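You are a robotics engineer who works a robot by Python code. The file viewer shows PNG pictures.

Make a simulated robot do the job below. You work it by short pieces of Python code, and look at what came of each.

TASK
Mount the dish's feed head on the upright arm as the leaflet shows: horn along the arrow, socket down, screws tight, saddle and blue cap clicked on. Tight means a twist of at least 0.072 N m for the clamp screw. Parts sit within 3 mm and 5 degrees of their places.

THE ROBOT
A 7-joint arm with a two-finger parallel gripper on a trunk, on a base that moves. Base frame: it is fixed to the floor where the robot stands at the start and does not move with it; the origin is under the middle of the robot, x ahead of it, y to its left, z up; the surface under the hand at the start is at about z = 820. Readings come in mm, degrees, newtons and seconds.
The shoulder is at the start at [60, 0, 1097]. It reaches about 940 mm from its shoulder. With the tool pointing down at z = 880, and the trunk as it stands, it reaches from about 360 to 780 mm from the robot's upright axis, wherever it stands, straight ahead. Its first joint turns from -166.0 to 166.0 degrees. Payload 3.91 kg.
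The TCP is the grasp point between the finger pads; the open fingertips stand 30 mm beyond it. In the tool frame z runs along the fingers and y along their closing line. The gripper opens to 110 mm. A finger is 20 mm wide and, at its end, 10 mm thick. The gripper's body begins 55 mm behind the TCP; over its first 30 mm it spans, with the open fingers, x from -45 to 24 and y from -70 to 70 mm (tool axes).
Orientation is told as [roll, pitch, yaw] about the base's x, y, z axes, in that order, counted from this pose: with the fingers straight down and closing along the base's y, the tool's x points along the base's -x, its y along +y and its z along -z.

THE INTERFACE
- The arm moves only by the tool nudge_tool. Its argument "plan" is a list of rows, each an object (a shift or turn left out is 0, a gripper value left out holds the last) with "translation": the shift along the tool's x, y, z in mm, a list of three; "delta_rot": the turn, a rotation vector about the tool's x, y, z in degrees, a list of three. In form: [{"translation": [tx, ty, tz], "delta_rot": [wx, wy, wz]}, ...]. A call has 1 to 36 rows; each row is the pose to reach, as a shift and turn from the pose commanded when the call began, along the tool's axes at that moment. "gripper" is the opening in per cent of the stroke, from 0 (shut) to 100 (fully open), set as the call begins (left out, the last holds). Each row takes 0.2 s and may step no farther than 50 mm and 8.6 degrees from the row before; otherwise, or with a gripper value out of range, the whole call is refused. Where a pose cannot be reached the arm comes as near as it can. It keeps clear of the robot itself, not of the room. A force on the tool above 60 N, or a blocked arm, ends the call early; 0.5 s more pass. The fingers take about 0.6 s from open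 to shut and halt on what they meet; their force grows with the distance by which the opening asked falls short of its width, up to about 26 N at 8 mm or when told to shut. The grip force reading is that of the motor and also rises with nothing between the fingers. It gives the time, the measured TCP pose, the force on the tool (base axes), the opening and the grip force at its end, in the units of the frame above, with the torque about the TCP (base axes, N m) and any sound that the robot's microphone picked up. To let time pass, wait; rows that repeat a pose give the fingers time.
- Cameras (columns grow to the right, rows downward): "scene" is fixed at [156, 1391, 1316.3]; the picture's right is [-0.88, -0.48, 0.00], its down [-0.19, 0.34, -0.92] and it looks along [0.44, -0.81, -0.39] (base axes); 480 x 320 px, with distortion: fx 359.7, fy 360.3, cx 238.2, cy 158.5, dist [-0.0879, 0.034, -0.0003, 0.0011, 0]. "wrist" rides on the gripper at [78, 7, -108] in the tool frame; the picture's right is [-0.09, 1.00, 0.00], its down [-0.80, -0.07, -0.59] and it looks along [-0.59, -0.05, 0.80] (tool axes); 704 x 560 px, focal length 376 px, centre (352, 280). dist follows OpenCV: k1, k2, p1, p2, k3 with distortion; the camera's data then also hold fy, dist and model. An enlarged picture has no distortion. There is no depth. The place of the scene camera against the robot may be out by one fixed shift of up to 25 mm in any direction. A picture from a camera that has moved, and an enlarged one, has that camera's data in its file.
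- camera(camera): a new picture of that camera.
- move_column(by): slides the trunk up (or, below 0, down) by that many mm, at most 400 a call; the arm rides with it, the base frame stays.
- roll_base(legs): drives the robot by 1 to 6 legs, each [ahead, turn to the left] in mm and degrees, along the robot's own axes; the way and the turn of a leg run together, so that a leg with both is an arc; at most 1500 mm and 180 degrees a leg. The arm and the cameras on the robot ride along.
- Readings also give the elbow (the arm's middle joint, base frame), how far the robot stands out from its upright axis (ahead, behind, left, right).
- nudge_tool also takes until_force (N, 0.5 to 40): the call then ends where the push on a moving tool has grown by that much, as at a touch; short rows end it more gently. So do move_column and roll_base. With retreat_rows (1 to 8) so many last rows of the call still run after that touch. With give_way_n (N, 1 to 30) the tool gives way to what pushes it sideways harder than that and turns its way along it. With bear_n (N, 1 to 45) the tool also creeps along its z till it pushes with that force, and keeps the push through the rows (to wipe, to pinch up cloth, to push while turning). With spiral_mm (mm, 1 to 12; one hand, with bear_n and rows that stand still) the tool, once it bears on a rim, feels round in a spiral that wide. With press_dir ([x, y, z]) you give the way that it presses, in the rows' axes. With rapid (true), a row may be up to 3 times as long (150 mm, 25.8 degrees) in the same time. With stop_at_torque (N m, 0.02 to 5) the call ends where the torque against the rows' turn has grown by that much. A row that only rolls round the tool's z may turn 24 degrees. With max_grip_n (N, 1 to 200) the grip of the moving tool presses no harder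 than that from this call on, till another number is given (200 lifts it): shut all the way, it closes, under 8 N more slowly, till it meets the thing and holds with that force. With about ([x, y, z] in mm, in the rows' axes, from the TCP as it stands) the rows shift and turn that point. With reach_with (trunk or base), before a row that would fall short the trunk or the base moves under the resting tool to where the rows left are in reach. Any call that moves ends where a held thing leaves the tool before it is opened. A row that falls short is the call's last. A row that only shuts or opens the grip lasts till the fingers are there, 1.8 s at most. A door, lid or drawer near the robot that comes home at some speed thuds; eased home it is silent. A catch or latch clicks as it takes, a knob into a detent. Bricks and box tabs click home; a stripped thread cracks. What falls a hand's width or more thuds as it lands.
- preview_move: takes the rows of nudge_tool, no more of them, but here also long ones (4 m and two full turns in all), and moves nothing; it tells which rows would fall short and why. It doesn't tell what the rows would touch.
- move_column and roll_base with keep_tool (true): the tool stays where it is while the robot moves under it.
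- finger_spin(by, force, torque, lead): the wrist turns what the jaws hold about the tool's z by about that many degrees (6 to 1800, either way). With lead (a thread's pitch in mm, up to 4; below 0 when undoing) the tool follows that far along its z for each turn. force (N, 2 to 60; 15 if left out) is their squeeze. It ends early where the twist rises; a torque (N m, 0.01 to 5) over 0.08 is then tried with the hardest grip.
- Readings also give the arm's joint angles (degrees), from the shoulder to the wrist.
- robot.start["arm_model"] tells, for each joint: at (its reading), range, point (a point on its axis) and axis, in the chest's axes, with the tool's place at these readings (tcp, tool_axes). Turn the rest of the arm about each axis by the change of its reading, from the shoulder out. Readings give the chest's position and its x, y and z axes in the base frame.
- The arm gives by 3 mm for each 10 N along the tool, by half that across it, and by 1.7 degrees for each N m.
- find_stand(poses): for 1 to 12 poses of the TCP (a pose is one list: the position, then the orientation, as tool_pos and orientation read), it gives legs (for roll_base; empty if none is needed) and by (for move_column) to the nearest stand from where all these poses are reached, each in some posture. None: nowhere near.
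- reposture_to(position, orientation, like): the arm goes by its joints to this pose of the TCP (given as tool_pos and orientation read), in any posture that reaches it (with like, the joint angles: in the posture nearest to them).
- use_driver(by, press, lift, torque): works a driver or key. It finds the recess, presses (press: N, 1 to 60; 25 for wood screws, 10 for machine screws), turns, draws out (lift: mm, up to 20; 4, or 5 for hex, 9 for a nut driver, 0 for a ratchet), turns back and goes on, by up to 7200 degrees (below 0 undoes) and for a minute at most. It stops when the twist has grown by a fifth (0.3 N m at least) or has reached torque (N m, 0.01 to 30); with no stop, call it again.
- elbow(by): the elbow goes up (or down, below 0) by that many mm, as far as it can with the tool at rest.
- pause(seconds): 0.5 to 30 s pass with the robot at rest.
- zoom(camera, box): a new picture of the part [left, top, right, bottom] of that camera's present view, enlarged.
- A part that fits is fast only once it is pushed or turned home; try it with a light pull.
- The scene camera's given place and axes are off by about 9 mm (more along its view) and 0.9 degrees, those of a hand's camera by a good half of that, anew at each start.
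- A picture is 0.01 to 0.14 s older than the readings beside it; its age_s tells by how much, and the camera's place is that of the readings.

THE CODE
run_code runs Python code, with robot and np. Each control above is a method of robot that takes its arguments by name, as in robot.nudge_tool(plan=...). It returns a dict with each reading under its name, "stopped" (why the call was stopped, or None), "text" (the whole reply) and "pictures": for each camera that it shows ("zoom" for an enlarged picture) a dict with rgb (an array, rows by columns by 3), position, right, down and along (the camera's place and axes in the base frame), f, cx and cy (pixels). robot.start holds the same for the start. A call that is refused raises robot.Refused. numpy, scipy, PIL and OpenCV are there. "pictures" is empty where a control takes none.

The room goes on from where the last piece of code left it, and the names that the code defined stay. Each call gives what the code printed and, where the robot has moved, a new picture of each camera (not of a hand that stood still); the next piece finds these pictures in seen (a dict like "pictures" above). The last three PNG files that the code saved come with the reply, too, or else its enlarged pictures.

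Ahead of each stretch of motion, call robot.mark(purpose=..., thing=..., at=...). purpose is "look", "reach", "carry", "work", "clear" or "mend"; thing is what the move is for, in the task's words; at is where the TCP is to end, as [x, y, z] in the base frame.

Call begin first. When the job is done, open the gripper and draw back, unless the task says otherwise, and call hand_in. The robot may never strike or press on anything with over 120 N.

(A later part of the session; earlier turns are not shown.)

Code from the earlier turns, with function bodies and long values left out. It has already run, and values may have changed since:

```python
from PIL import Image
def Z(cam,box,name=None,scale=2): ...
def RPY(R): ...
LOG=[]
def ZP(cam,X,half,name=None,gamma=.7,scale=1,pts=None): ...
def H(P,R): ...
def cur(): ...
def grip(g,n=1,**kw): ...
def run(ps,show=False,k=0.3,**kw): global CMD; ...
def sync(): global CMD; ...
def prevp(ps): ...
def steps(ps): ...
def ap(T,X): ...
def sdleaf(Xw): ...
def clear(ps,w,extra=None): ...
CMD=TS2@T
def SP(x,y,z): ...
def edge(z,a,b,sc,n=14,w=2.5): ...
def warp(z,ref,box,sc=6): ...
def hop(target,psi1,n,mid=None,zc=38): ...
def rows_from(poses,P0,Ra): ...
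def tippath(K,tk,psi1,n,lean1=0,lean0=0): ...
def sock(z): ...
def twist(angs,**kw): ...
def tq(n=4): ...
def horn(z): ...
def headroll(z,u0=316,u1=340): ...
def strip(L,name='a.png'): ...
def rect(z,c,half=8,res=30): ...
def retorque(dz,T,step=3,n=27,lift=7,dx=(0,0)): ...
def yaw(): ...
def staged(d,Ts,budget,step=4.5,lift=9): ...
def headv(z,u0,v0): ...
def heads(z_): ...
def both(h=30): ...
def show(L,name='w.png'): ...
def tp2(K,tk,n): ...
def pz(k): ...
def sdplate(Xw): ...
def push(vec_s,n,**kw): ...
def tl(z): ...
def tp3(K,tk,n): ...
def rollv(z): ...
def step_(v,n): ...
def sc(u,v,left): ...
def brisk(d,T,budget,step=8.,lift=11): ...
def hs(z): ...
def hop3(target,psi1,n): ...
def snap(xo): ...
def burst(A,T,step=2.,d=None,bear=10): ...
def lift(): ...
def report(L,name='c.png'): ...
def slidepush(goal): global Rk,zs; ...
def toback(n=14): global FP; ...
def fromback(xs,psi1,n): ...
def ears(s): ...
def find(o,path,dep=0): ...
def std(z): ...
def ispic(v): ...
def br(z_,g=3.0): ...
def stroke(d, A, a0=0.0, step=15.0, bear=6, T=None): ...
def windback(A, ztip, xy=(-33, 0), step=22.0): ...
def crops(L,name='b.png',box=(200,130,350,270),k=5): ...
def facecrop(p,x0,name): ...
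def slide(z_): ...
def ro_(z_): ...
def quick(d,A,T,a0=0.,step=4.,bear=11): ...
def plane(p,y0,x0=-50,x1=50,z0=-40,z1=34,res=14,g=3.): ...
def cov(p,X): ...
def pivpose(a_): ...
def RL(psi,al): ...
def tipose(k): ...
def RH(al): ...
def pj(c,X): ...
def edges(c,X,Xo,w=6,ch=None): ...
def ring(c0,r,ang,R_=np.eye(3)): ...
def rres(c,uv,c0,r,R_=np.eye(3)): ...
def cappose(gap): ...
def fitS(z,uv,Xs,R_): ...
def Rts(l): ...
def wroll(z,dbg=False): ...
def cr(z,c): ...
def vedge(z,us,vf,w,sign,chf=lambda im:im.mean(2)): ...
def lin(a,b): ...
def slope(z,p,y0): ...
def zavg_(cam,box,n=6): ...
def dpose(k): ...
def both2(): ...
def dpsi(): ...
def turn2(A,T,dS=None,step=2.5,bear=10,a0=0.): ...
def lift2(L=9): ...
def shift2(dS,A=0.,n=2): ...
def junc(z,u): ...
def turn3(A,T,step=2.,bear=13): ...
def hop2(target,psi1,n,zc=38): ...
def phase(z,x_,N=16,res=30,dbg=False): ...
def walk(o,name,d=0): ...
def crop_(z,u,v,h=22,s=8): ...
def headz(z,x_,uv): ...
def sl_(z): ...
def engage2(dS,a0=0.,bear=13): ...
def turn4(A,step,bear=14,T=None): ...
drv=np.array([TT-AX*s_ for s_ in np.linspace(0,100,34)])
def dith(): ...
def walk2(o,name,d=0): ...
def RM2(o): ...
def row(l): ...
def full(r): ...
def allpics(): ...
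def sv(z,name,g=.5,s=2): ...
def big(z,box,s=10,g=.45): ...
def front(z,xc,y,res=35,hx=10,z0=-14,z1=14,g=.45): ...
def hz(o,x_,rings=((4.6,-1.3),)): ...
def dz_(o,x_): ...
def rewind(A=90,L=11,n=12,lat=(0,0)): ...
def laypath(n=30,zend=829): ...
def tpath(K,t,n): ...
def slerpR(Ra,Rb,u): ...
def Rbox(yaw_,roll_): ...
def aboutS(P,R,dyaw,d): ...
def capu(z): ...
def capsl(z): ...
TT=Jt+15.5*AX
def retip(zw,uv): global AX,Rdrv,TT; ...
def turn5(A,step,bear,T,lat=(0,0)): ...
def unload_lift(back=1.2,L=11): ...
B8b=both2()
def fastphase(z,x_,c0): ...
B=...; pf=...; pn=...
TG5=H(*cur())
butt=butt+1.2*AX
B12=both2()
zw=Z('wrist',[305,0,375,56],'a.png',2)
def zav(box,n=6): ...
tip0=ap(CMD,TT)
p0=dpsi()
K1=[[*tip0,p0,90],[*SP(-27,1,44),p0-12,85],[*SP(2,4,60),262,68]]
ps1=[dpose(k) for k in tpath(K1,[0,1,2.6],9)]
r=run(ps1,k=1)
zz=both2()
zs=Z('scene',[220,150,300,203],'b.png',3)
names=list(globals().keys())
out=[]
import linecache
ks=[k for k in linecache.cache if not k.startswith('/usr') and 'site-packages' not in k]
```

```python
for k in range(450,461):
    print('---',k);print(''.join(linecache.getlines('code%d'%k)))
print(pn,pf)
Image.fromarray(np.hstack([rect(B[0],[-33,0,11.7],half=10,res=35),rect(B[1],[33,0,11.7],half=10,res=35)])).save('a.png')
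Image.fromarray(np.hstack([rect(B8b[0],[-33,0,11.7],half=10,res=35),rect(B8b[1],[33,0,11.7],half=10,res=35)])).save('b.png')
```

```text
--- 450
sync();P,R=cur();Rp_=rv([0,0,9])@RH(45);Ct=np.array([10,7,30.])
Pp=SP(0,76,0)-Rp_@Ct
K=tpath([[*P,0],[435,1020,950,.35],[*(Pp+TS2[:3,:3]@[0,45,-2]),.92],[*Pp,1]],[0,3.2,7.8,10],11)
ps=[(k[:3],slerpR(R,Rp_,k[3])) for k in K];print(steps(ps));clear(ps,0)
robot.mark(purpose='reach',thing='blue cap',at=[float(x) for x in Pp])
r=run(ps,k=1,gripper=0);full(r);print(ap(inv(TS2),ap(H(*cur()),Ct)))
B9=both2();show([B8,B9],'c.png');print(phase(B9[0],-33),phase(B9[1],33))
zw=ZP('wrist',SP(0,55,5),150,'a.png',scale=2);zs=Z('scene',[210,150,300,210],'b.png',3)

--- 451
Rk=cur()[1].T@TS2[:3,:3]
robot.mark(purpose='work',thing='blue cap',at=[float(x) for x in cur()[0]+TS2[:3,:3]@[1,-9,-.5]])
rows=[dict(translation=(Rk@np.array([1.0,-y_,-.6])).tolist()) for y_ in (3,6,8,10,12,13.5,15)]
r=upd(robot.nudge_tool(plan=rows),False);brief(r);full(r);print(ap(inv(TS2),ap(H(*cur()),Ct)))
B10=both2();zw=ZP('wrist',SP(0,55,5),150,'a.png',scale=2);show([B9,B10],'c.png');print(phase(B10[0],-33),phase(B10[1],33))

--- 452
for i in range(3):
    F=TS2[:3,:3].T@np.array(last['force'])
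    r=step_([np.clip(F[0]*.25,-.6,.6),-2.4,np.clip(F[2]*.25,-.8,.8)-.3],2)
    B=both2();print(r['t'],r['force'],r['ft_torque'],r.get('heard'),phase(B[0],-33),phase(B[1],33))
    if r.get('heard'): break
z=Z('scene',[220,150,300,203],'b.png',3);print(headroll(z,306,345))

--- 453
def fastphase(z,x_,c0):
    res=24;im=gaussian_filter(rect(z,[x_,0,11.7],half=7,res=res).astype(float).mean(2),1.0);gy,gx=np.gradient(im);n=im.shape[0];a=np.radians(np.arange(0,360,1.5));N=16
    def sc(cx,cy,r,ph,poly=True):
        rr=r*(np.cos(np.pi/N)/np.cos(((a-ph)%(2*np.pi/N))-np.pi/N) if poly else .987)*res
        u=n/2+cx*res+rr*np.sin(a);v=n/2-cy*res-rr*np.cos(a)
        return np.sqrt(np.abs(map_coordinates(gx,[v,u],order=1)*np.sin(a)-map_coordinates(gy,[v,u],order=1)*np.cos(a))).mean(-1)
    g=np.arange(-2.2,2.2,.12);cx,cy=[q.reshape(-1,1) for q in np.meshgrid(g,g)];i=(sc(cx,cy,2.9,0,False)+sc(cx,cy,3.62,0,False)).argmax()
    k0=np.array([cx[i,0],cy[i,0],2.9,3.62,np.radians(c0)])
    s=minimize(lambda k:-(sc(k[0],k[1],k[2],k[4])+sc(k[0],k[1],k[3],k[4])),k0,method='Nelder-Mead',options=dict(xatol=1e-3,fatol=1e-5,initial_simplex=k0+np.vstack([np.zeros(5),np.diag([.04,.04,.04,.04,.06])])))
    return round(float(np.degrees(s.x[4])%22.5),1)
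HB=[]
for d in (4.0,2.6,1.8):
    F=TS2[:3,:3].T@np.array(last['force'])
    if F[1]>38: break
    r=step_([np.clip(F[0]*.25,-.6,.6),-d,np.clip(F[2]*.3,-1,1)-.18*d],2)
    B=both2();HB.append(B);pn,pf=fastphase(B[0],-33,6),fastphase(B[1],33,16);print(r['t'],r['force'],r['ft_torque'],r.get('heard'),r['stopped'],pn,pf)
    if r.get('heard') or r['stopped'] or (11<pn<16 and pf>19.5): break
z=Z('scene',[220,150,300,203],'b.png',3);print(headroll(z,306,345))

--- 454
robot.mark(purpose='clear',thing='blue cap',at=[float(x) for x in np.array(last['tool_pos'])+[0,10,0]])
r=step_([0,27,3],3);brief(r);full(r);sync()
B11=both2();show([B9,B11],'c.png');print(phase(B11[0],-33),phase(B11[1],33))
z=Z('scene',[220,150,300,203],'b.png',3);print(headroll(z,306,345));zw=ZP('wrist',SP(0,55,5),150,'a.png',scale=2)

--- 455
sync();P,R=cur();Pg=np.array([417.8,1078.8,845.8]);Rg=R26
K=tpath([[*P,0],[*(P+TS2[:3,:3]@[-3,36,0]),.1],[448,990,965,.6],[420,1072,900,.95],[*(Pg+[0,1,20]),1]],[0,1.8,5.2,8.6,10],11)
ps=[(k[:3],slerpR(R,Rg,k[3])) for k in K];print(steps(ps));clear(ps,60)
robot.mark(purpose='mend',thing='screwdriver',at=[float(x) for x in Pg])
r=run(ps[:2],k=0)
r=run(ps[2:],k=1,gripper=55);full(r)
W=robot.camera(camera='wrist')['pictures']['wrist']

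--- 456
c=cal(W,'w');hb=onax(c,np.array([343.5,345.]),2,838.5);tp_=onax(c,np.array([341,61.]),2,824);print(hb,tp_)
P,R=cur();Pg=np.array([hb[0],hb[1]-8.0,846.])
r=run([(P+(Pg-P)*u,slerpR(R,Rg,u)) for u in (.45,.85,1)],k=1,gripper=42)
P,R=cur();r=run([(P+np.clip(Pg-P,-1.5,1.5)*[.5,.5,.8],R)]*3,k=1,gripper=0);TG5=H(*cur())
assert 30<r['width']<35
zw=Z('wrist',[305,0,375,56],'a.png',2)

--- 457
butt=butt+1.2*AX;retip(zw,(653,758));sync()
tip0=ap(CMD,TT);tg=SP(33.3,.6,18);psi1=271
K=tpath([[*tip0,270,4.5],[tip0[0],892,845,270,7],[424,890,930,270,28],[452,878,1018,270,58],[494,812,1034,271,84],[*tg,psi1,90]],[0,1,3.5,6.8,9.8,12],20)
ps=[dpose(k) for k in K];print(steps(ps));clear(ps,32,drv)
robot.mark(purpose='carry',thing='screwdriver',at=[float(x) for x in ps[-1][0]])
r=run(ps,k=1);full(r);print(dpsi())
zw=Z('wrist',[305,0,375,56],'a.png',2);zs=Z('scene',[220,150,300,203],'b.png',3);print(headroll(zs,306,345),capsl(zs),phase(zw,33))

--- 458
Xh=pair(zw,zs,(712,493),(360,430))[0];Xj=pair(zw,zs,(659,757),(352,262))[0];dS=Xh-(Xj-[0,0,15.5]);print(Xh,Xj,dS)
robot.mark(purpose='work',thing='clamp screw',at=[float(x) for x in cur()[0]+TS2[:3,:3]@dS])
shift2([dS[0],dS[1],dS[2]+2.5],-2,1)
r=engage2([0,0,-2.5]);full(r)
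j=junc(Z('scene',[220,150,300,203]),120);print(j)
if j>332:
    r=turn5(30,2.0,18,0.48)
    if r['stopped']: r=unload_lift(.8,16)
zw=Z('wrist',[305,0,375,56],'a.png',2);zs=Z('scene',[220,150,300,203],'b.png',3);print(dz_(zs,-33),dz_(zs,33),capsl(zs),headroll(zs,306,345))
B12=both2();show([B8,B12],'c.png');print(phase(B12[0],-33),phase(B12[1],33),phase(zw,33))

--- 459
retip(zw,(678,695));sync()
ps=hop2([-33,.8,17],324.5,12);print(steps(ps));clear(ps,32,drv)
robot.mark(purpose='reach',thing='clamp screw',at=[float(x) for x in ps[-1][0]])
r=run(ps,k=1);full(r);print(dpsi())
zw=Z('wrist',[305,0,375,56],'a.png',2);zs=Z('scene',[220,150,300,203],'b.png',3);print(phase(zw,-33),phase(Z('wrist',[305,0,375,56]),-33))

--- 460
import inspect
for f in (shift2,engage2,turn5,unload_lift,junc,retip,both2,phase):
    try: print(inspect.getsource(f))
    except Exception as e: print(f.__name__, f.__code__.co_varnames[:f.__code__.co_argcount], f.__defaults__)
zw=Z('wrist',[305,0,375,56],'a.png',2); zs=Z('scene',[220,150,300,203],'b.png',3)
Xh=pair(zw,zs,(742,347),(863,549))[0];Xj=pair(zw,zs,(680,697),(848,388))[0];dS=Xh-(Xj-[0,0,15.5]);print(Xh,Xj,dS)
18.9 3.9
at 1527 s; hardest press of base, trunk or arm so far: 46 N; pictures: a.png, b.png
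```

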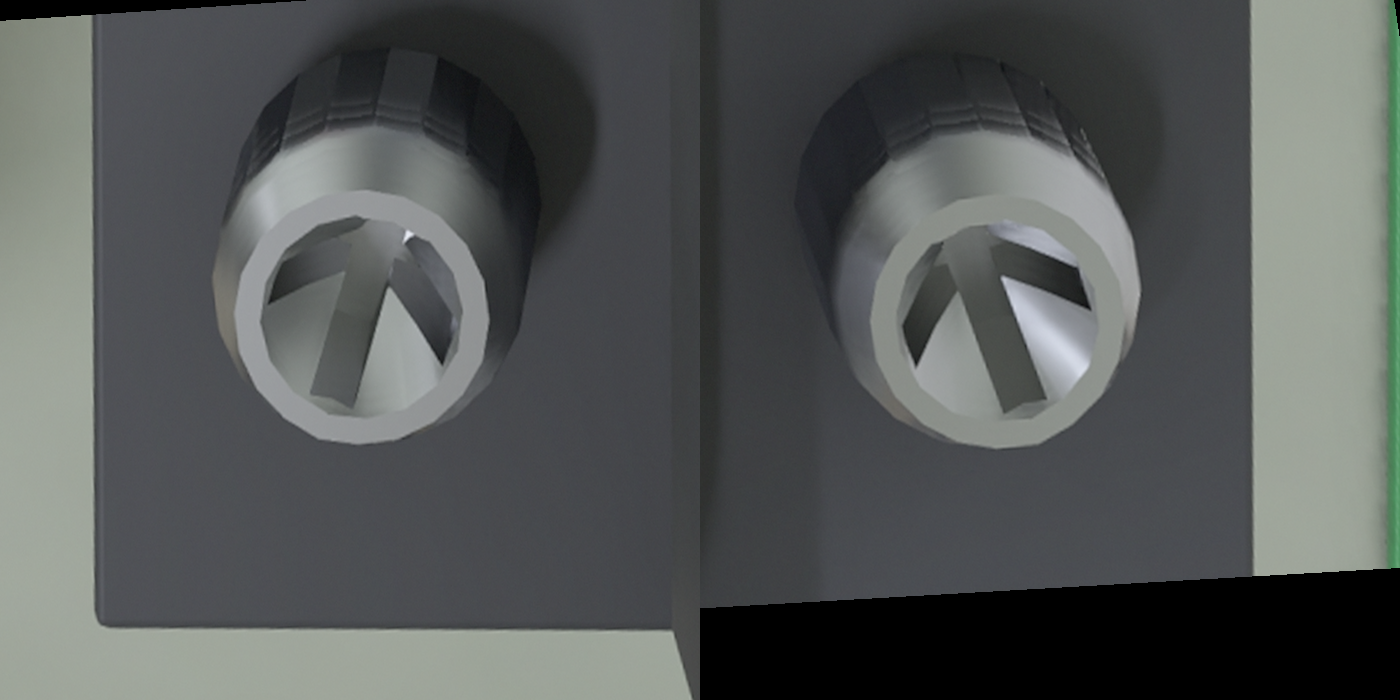

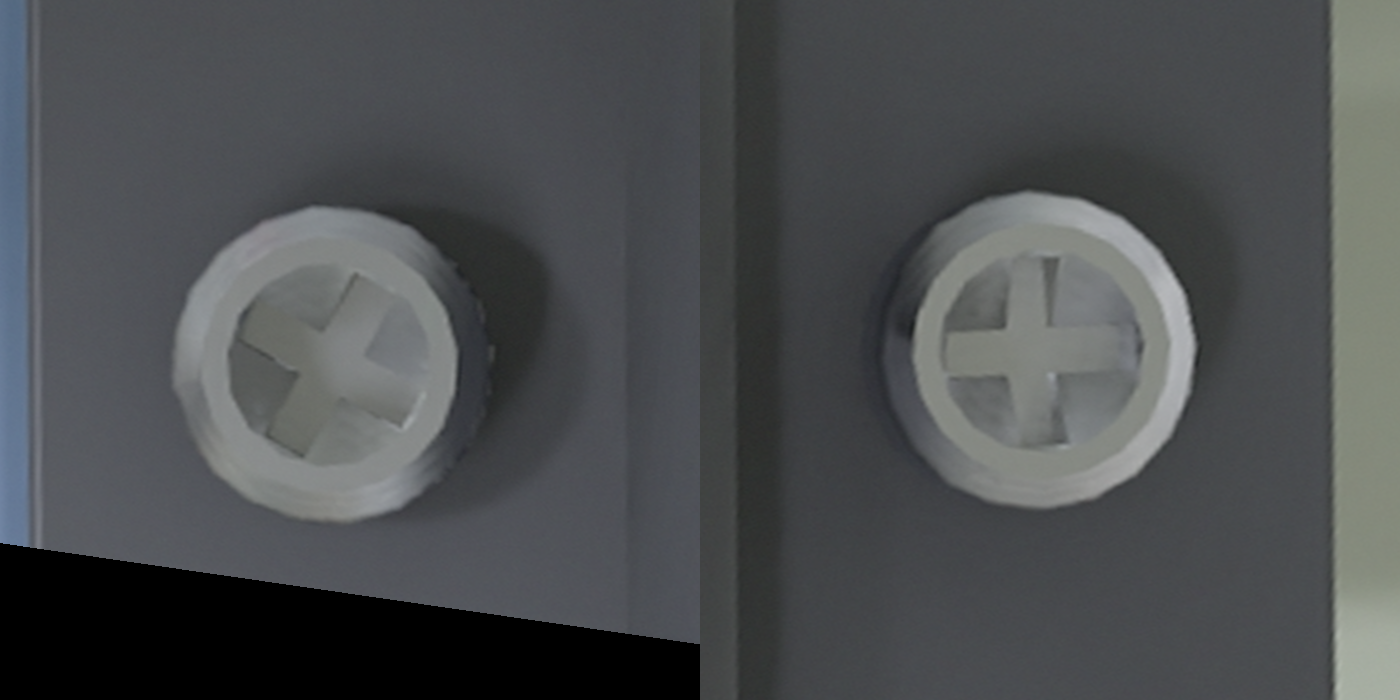

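```python
Image.fromarray(np.hstack([rect(B12[1],[33,0,11.7],half=10,res=35),rect(zz[1],[33,0,11.7],half=10,res=35)])).save('a.png')
sync();tip0=ap(CMD,TT);p0=dpsi();print(tip0,p0)
print('TG5',TG5[:3,3],'tip at TG5',ap(TG5,TT),'butt',ap(TG5,butt))
K2=[[*tip0,p0,68],[452,835,1038,266,60],[428,884,1000,269,47],[421,890,925,270,26],[419.3,892,850,270,8],[419.3,892,829,270,4.6]]
ps2=[dpose(k) for k in tpath(K2,[0,2.2,4.8,8,11,12],16)]
print(steps(ps2));a=clear(ps2,32,drv);print(ps2[-1][0],ap(H(*ps2[-1]),butt));prevp(ps2)
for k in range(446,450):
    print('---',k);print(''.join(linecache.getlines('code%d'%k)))
```

```text
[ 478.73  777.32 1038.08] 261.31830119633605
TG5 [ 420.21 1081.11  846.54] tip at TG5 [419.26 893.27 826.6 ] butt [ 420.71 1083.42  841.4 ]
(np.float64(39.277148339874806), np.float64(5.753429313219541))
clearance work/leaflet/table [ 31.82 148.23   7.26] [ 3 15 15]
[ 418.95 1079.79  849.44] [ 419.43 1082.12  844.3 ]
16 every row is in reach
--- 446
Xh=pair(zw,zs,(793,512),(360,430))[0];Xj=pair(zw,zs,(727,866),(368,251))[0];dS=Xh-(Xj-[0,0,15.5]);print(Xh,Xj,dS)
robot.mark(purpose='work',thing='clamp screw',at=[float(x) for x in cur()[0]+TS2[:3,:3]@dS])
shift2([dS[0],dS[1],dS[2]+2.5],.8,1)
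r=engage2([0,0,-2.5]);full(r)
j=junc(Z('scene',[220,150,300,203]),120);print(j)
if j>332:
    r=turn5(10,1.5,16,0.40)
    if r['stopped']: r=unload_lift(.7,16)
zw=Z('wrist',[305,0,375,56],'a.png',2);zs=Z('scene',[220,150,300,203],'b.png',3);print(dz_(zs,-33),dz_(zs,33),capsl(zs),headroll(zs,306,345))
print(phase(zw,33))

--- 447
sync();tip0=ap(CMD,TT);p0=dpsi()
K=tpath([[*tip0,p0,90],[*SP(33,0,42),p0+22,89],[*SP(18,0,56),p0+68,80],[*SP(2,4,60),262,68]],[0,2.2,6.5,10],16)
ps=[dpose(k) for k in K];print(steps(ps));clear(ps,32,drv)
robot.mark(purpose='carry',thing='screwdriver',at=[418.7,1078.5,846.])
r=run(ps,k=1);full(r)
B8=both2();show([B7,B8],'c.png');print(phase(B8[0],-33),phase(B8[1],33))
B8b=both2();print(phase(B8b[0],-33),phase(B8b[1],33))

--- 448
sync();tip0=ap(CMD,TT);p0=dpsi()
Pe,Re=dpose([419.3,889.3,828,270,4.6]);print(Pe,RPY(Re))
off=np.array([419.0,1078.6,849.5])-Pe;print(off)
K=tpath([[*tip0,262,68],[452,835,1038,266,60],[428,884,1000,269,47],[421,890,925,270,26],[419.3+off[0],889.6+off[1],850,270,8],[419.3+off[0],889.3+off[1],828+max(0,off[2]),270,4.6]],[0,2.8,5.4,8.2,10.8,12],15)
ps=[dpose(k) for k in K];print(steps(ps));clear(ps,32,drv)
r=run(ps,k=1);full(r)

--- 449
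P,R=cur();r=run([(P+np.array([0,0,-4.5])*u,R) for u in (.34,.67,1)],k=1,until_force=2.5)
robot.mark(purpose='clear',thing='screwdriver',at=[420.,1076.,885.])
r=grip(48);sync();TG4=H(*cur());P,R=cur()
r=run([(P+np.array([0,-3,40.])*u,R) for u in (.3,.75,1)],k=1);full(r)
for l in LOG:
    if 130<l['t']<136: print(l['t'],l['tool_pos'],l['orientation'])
at 1527 s; hardest press of base, trunk or arm so far: 46 N; pictures: scene, wrist, a.png
```

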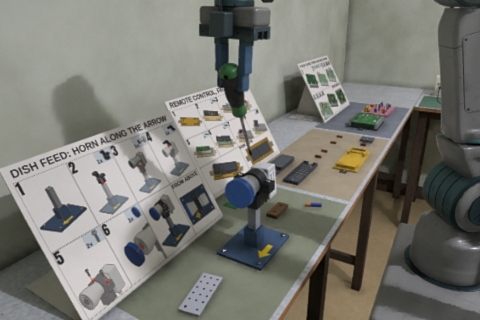

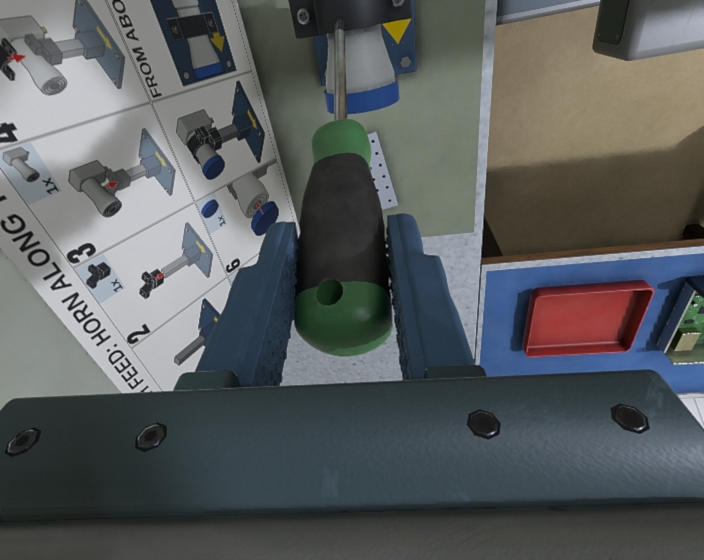

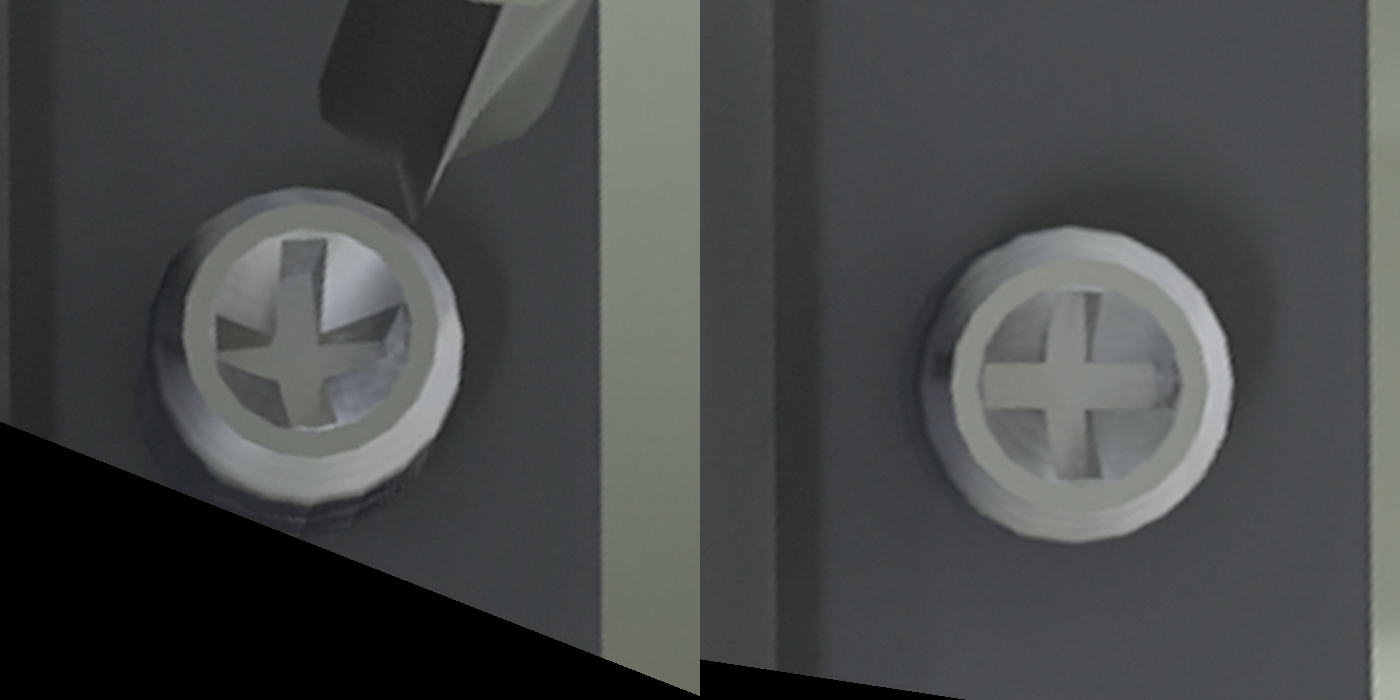

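```python
robot.mark(purpose='carry',thing='screwdriver',at=[419.,1079.8,845.5])
r=run(ps2,k=1);full(r)
print('tip',ap(H(*cur()),TT))
```

```text
t 1531.4 pos [ 415.58 1078.82  848.16] ori [ 0.33 64.12 90.64] F [-0.6, -0.1, -0.1] T [0.06, 0.0, 0.0] w 32.7 g 25.7 stop None {'hardest press of base, trunk or arm so far': '46 N', 'stops so far': 4}
  q [-65.2, 67.8, -4.6, 55.4, -25.9, 113.8, -28.9] elbow [253.9, 993.2, 1099.6] chest z 988.1
    [] q [-65.  68.  -5.  55. -26. 114. -29.] elbow [253.9, 993.2, 1099.6] chest [26.6, 669.7, 988.1]
tip [416.55 890.97 828.31]
at 1531 s; hardest press of base, trunk or arm so far: 46 N; pictures: scene, wrist
```

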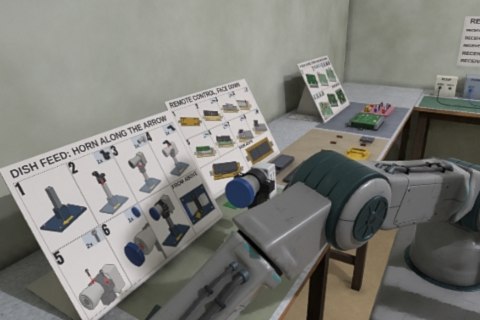

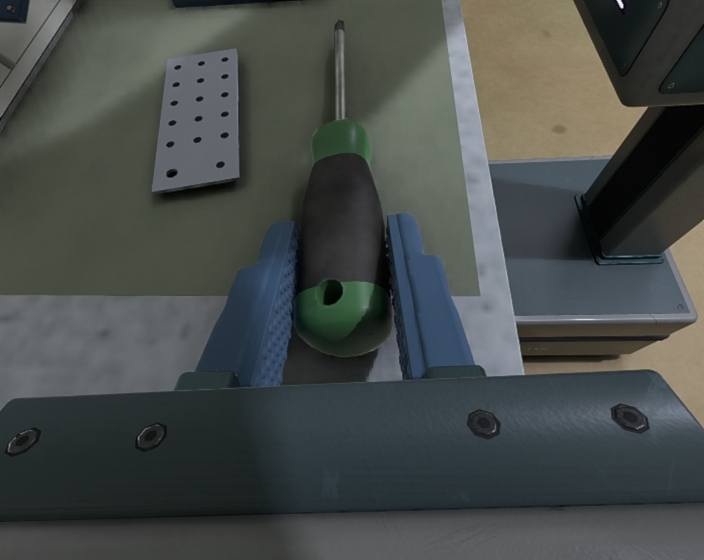

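```python
P,R=cur();r=run([(P+np.array([1.5,0,-4.0])*u,R) for u in (.34,.67,1)],k=1,until_force=2.5);full(r)
robot.mark(purpose='clear',thing='screwdriver',at=[417.,1076.,895.])
r=grip(48);sync();P,R=cur()
r=run([(P+np.array([0,-3,50.])*u,R) for u in (.25,.7,1)],k=1);full(r)
```

```text
t 1532.6 pos [ 415.46 1078.9   846.48] ori [ 0.17 64.13 90.53] F [0.1, 0.1, -0.5] T [0.05, 0.0, -0.03] w 32.7 g 25.7 stop stopped in row 3: the force on the tool changed by as much as was asked; the commanded pose now lies on the row's line, as far along as the tool got {'hardest press of base, trunk or arm so far': '46 N', 'stops so far': 4, 'stopped in row 3': "the force on the tool changed by as much as was asked; the commanded pose now lies on the row's line, as far along as the tool got"}
  q [-65.2, 68.1, -4.6, 55.1, -25.9, 113.9, -28.8] elbow [253.4, 991.4, 1094.6] chest z 988.0
    ["stopped in row 3: the force on the tool changed by as much as was asked; the commanded pose now lies on the row's line, as far along as the tool got"] q [-65.  68.  -5.  55. -26. 114. -29.] elbow [253.4, 991.4, 1094.6] chest [26.7, 669.8, 988.0]
t 1533.2 pos [ 415.53 1079.1   846.38] ori [ 0.19 64.13 90.53] F [0.8, -0.1, -0.2] T [0.04, -0.01, 0.03] w 52.6 g 0.1 stop None {'mean force': [0.22, -0.32, -0.6], 'hardest press of base, trunk or arm so far': '46 N', 'stops so far': 4}
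t 1534.9 pos [ 415.65 1078.56  894.  ] ori [ 0.19 64.15 90.47] F [0.0, 0.4, 0.2] T [0.03, 0.04, -0.02] w 52.6 g 0.0 stop None {'hardest press of base, trunk or arm so far': '46 N', 'stops so far': 4}
  q [-70.5, 64.5, -16.6, 56.0, -20.0, 114.9, -36.2] elbow [229.1, 995.9, 1117.9] chest z 987.9
    [] q [-70.  64. -17.  56. -20. 115. -36.] elbow [229.1, 995.9, 1117.9] chest [26.7, 669.7, 987.9]
at 1535 s; hardest press of base, trunk or arm so far: 46 N; pictures: scene, wrist
```

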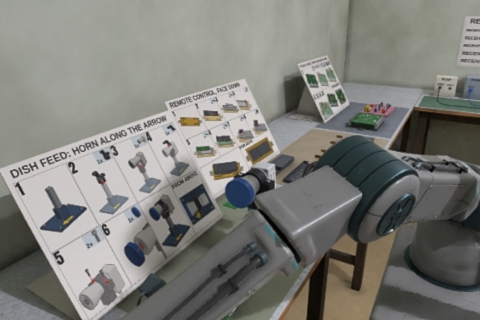

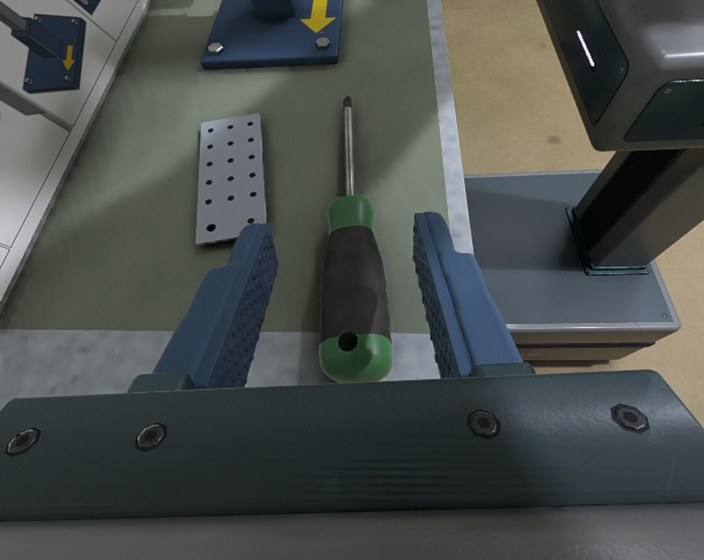

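```python
sync();P,R=cur();Pe=np.array([440,945,1120.]);Re=RH(45)
K=tpath([[*P,0],[422,1050,990,.35],[*Pe,1]],[0,4,10],10)
ps=[(k[:3],slerpR(R,Re,k[3])) for k in K];print(steps(ps),RPY(Re));a=clear(ps,110);prevp(ps)
assert a[:,0].min()>80 and a[:,1].min()>60
robot.mark(purpose='clear',thing='screwdriver',at=Pe.tolist())
r=run(ps,k=1,gripper=100);full(r)
zw=ZP('wrist',SP(0,0,0),170,'a.png',scale=2);zs=Z('scene',[220,150,300,203],'b.png',3);print(headroll(zs,306,345),capsl(zs))
zz=both2();print('near',phase(zz[0],-33),'far',phase(zz[1],33))
Image.fromarray(np.hstack([rect(zz[0],[-33,0,11.7],half=10,res=35),rect(zz[1],[33,0,11.7],half=10,res=35)])).save('c.png')
```

```text
(np.float64(35.443564084731435), np.float64(2.6387512460765667)) [ 0.   45.   86.72]
clearance work/leaflet/table [124.05 146.3   63.54] [9 0 0]
10 every row is in reach
t 1537.4 pos [ 439.57  943.5  1125.  ] ori [ 0.52 45.16 86.98] F [0.7, 0.7, 0.1] T [0.0, -0.01, 0.04] w 110.0 g 0.1 stop None {'hardest press of base, trunk or arm so far': '46 N', 'stops so far': 4}
  q [-64.5, 28.2, -20.4, 76.0, -22.0, 110.1, -46.8] elbow [194.2, 847.4, 1309.1] chest z 988.0
    [] q [-64.  28. -20.  76. -22. 110. -47.] elbow [194.2, 847.4, 1309.1] chest [26.7, 669.9, 988.0]
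roll 4.73  slide -1.15 -1.5057851239669522
near 12.7 far 0.8
at 1537 s; hardest press of base, trunk or arm so far: 46 N; pictures: scene, wrist, a.png, b.png, c.png
```

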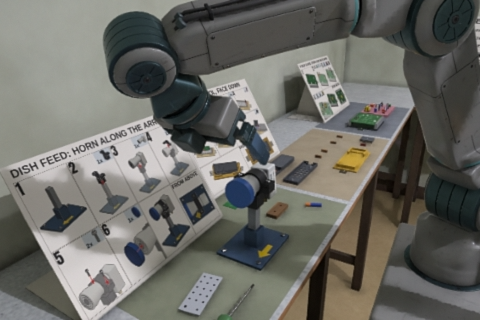

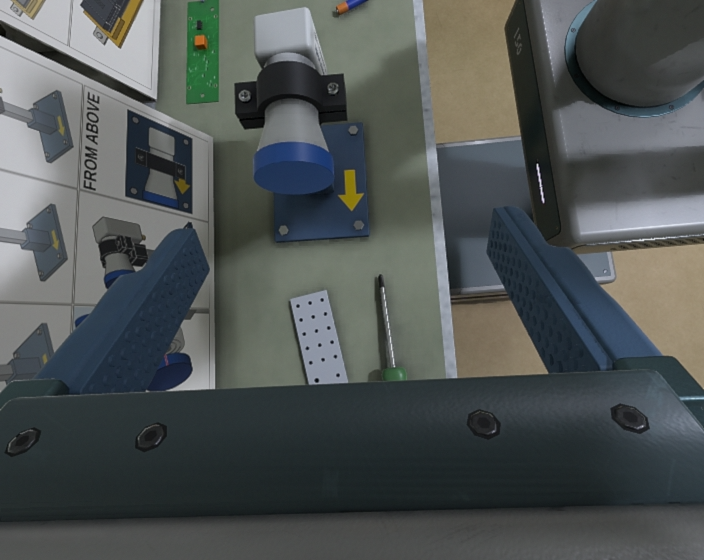

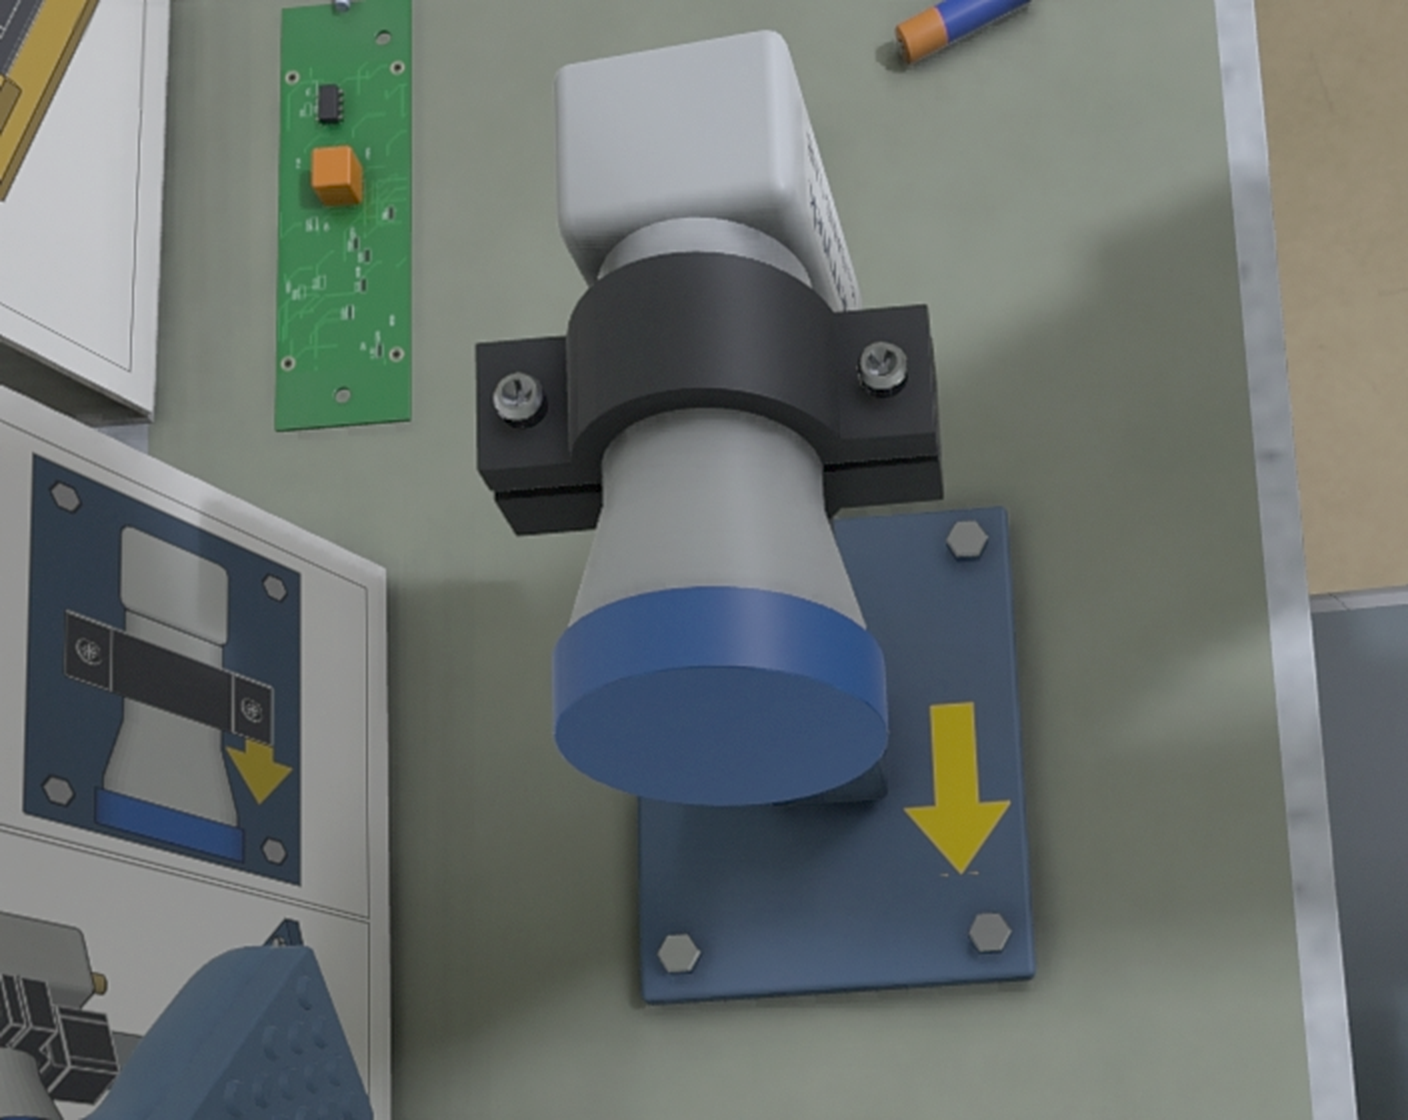

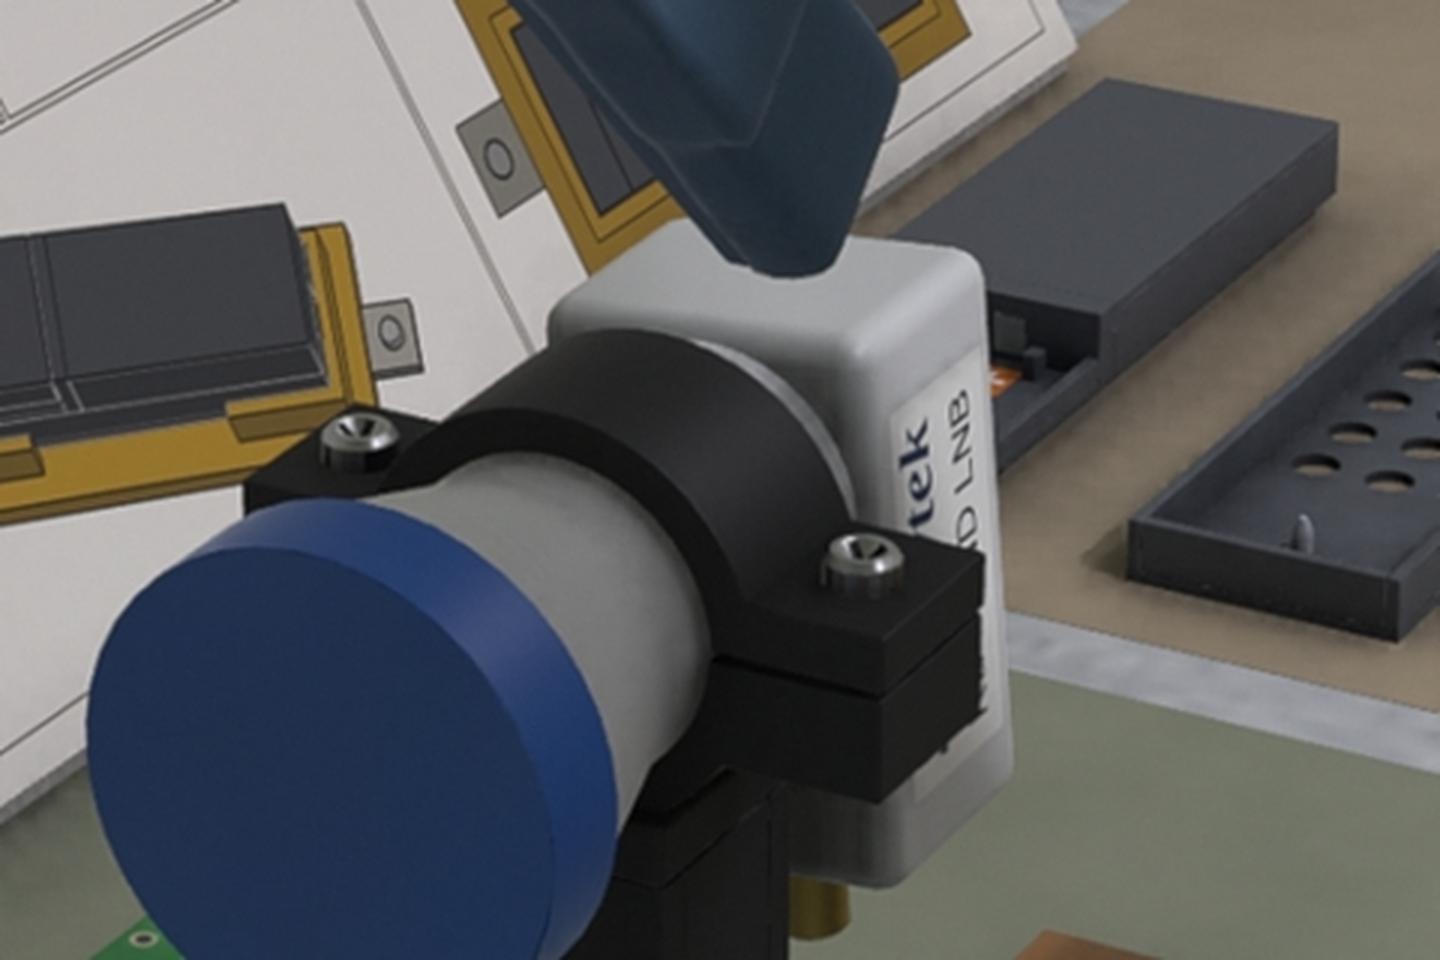

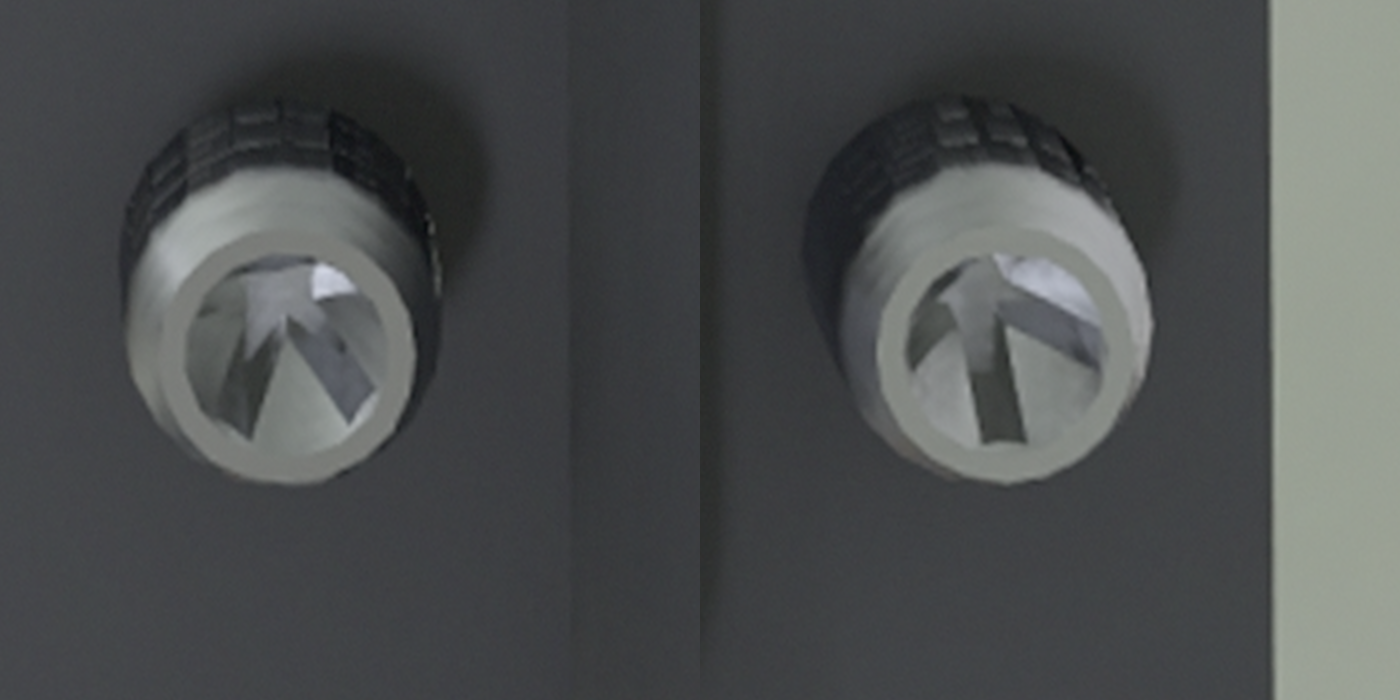

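```python
r=robot.pause(seconds=5);print(r.get('heard'),r['stopped'])
zs=zav([220,150,300,203]);print(headroll(zs,306,345),capsl(zs))
zz=both2();print('near',phase(zz[0],-33),'far',phase(zz[1],33))
zq=ZP('wrist',SP(0,-42,22),60,'a.png',scale=2);print('wroll',wroll(zq,True))
s0=robot.start['pictures']['scene']['rgb'];s1=robot.camera(camera='scene')['pictures']['scene']['rgb']
Image.fromarray(np.vstack([s0,s1])).resize((1200,1600),Image.LANCZOS).save('b.png')
print([(l['t'],l.get('heard')) for l in LOG if l.get('heard')])
```

```text
None None
roll 4.70  slide -1.14 -1.508539944903591
near 12.7 far 21.4
14.200000000000017 [[875.0, 131.0], [775.0, 149.0], [675.0, 166.0], [576.0, 180.0], [477.0, 200.0]]
wroll (4.78, 5)
[(47.2, 'snap'), (1158.1, 'snap'), (1348.2, 'pop'), (1362.8, 'pop'), (1364.8, 'snap'), (1382.5, 'pop'), (1479.5, 'snap')]
at 1542 s; hardest press of base, trunk or arm so far: 46 N; pictures: scene, wrist, a.png, b.png
```

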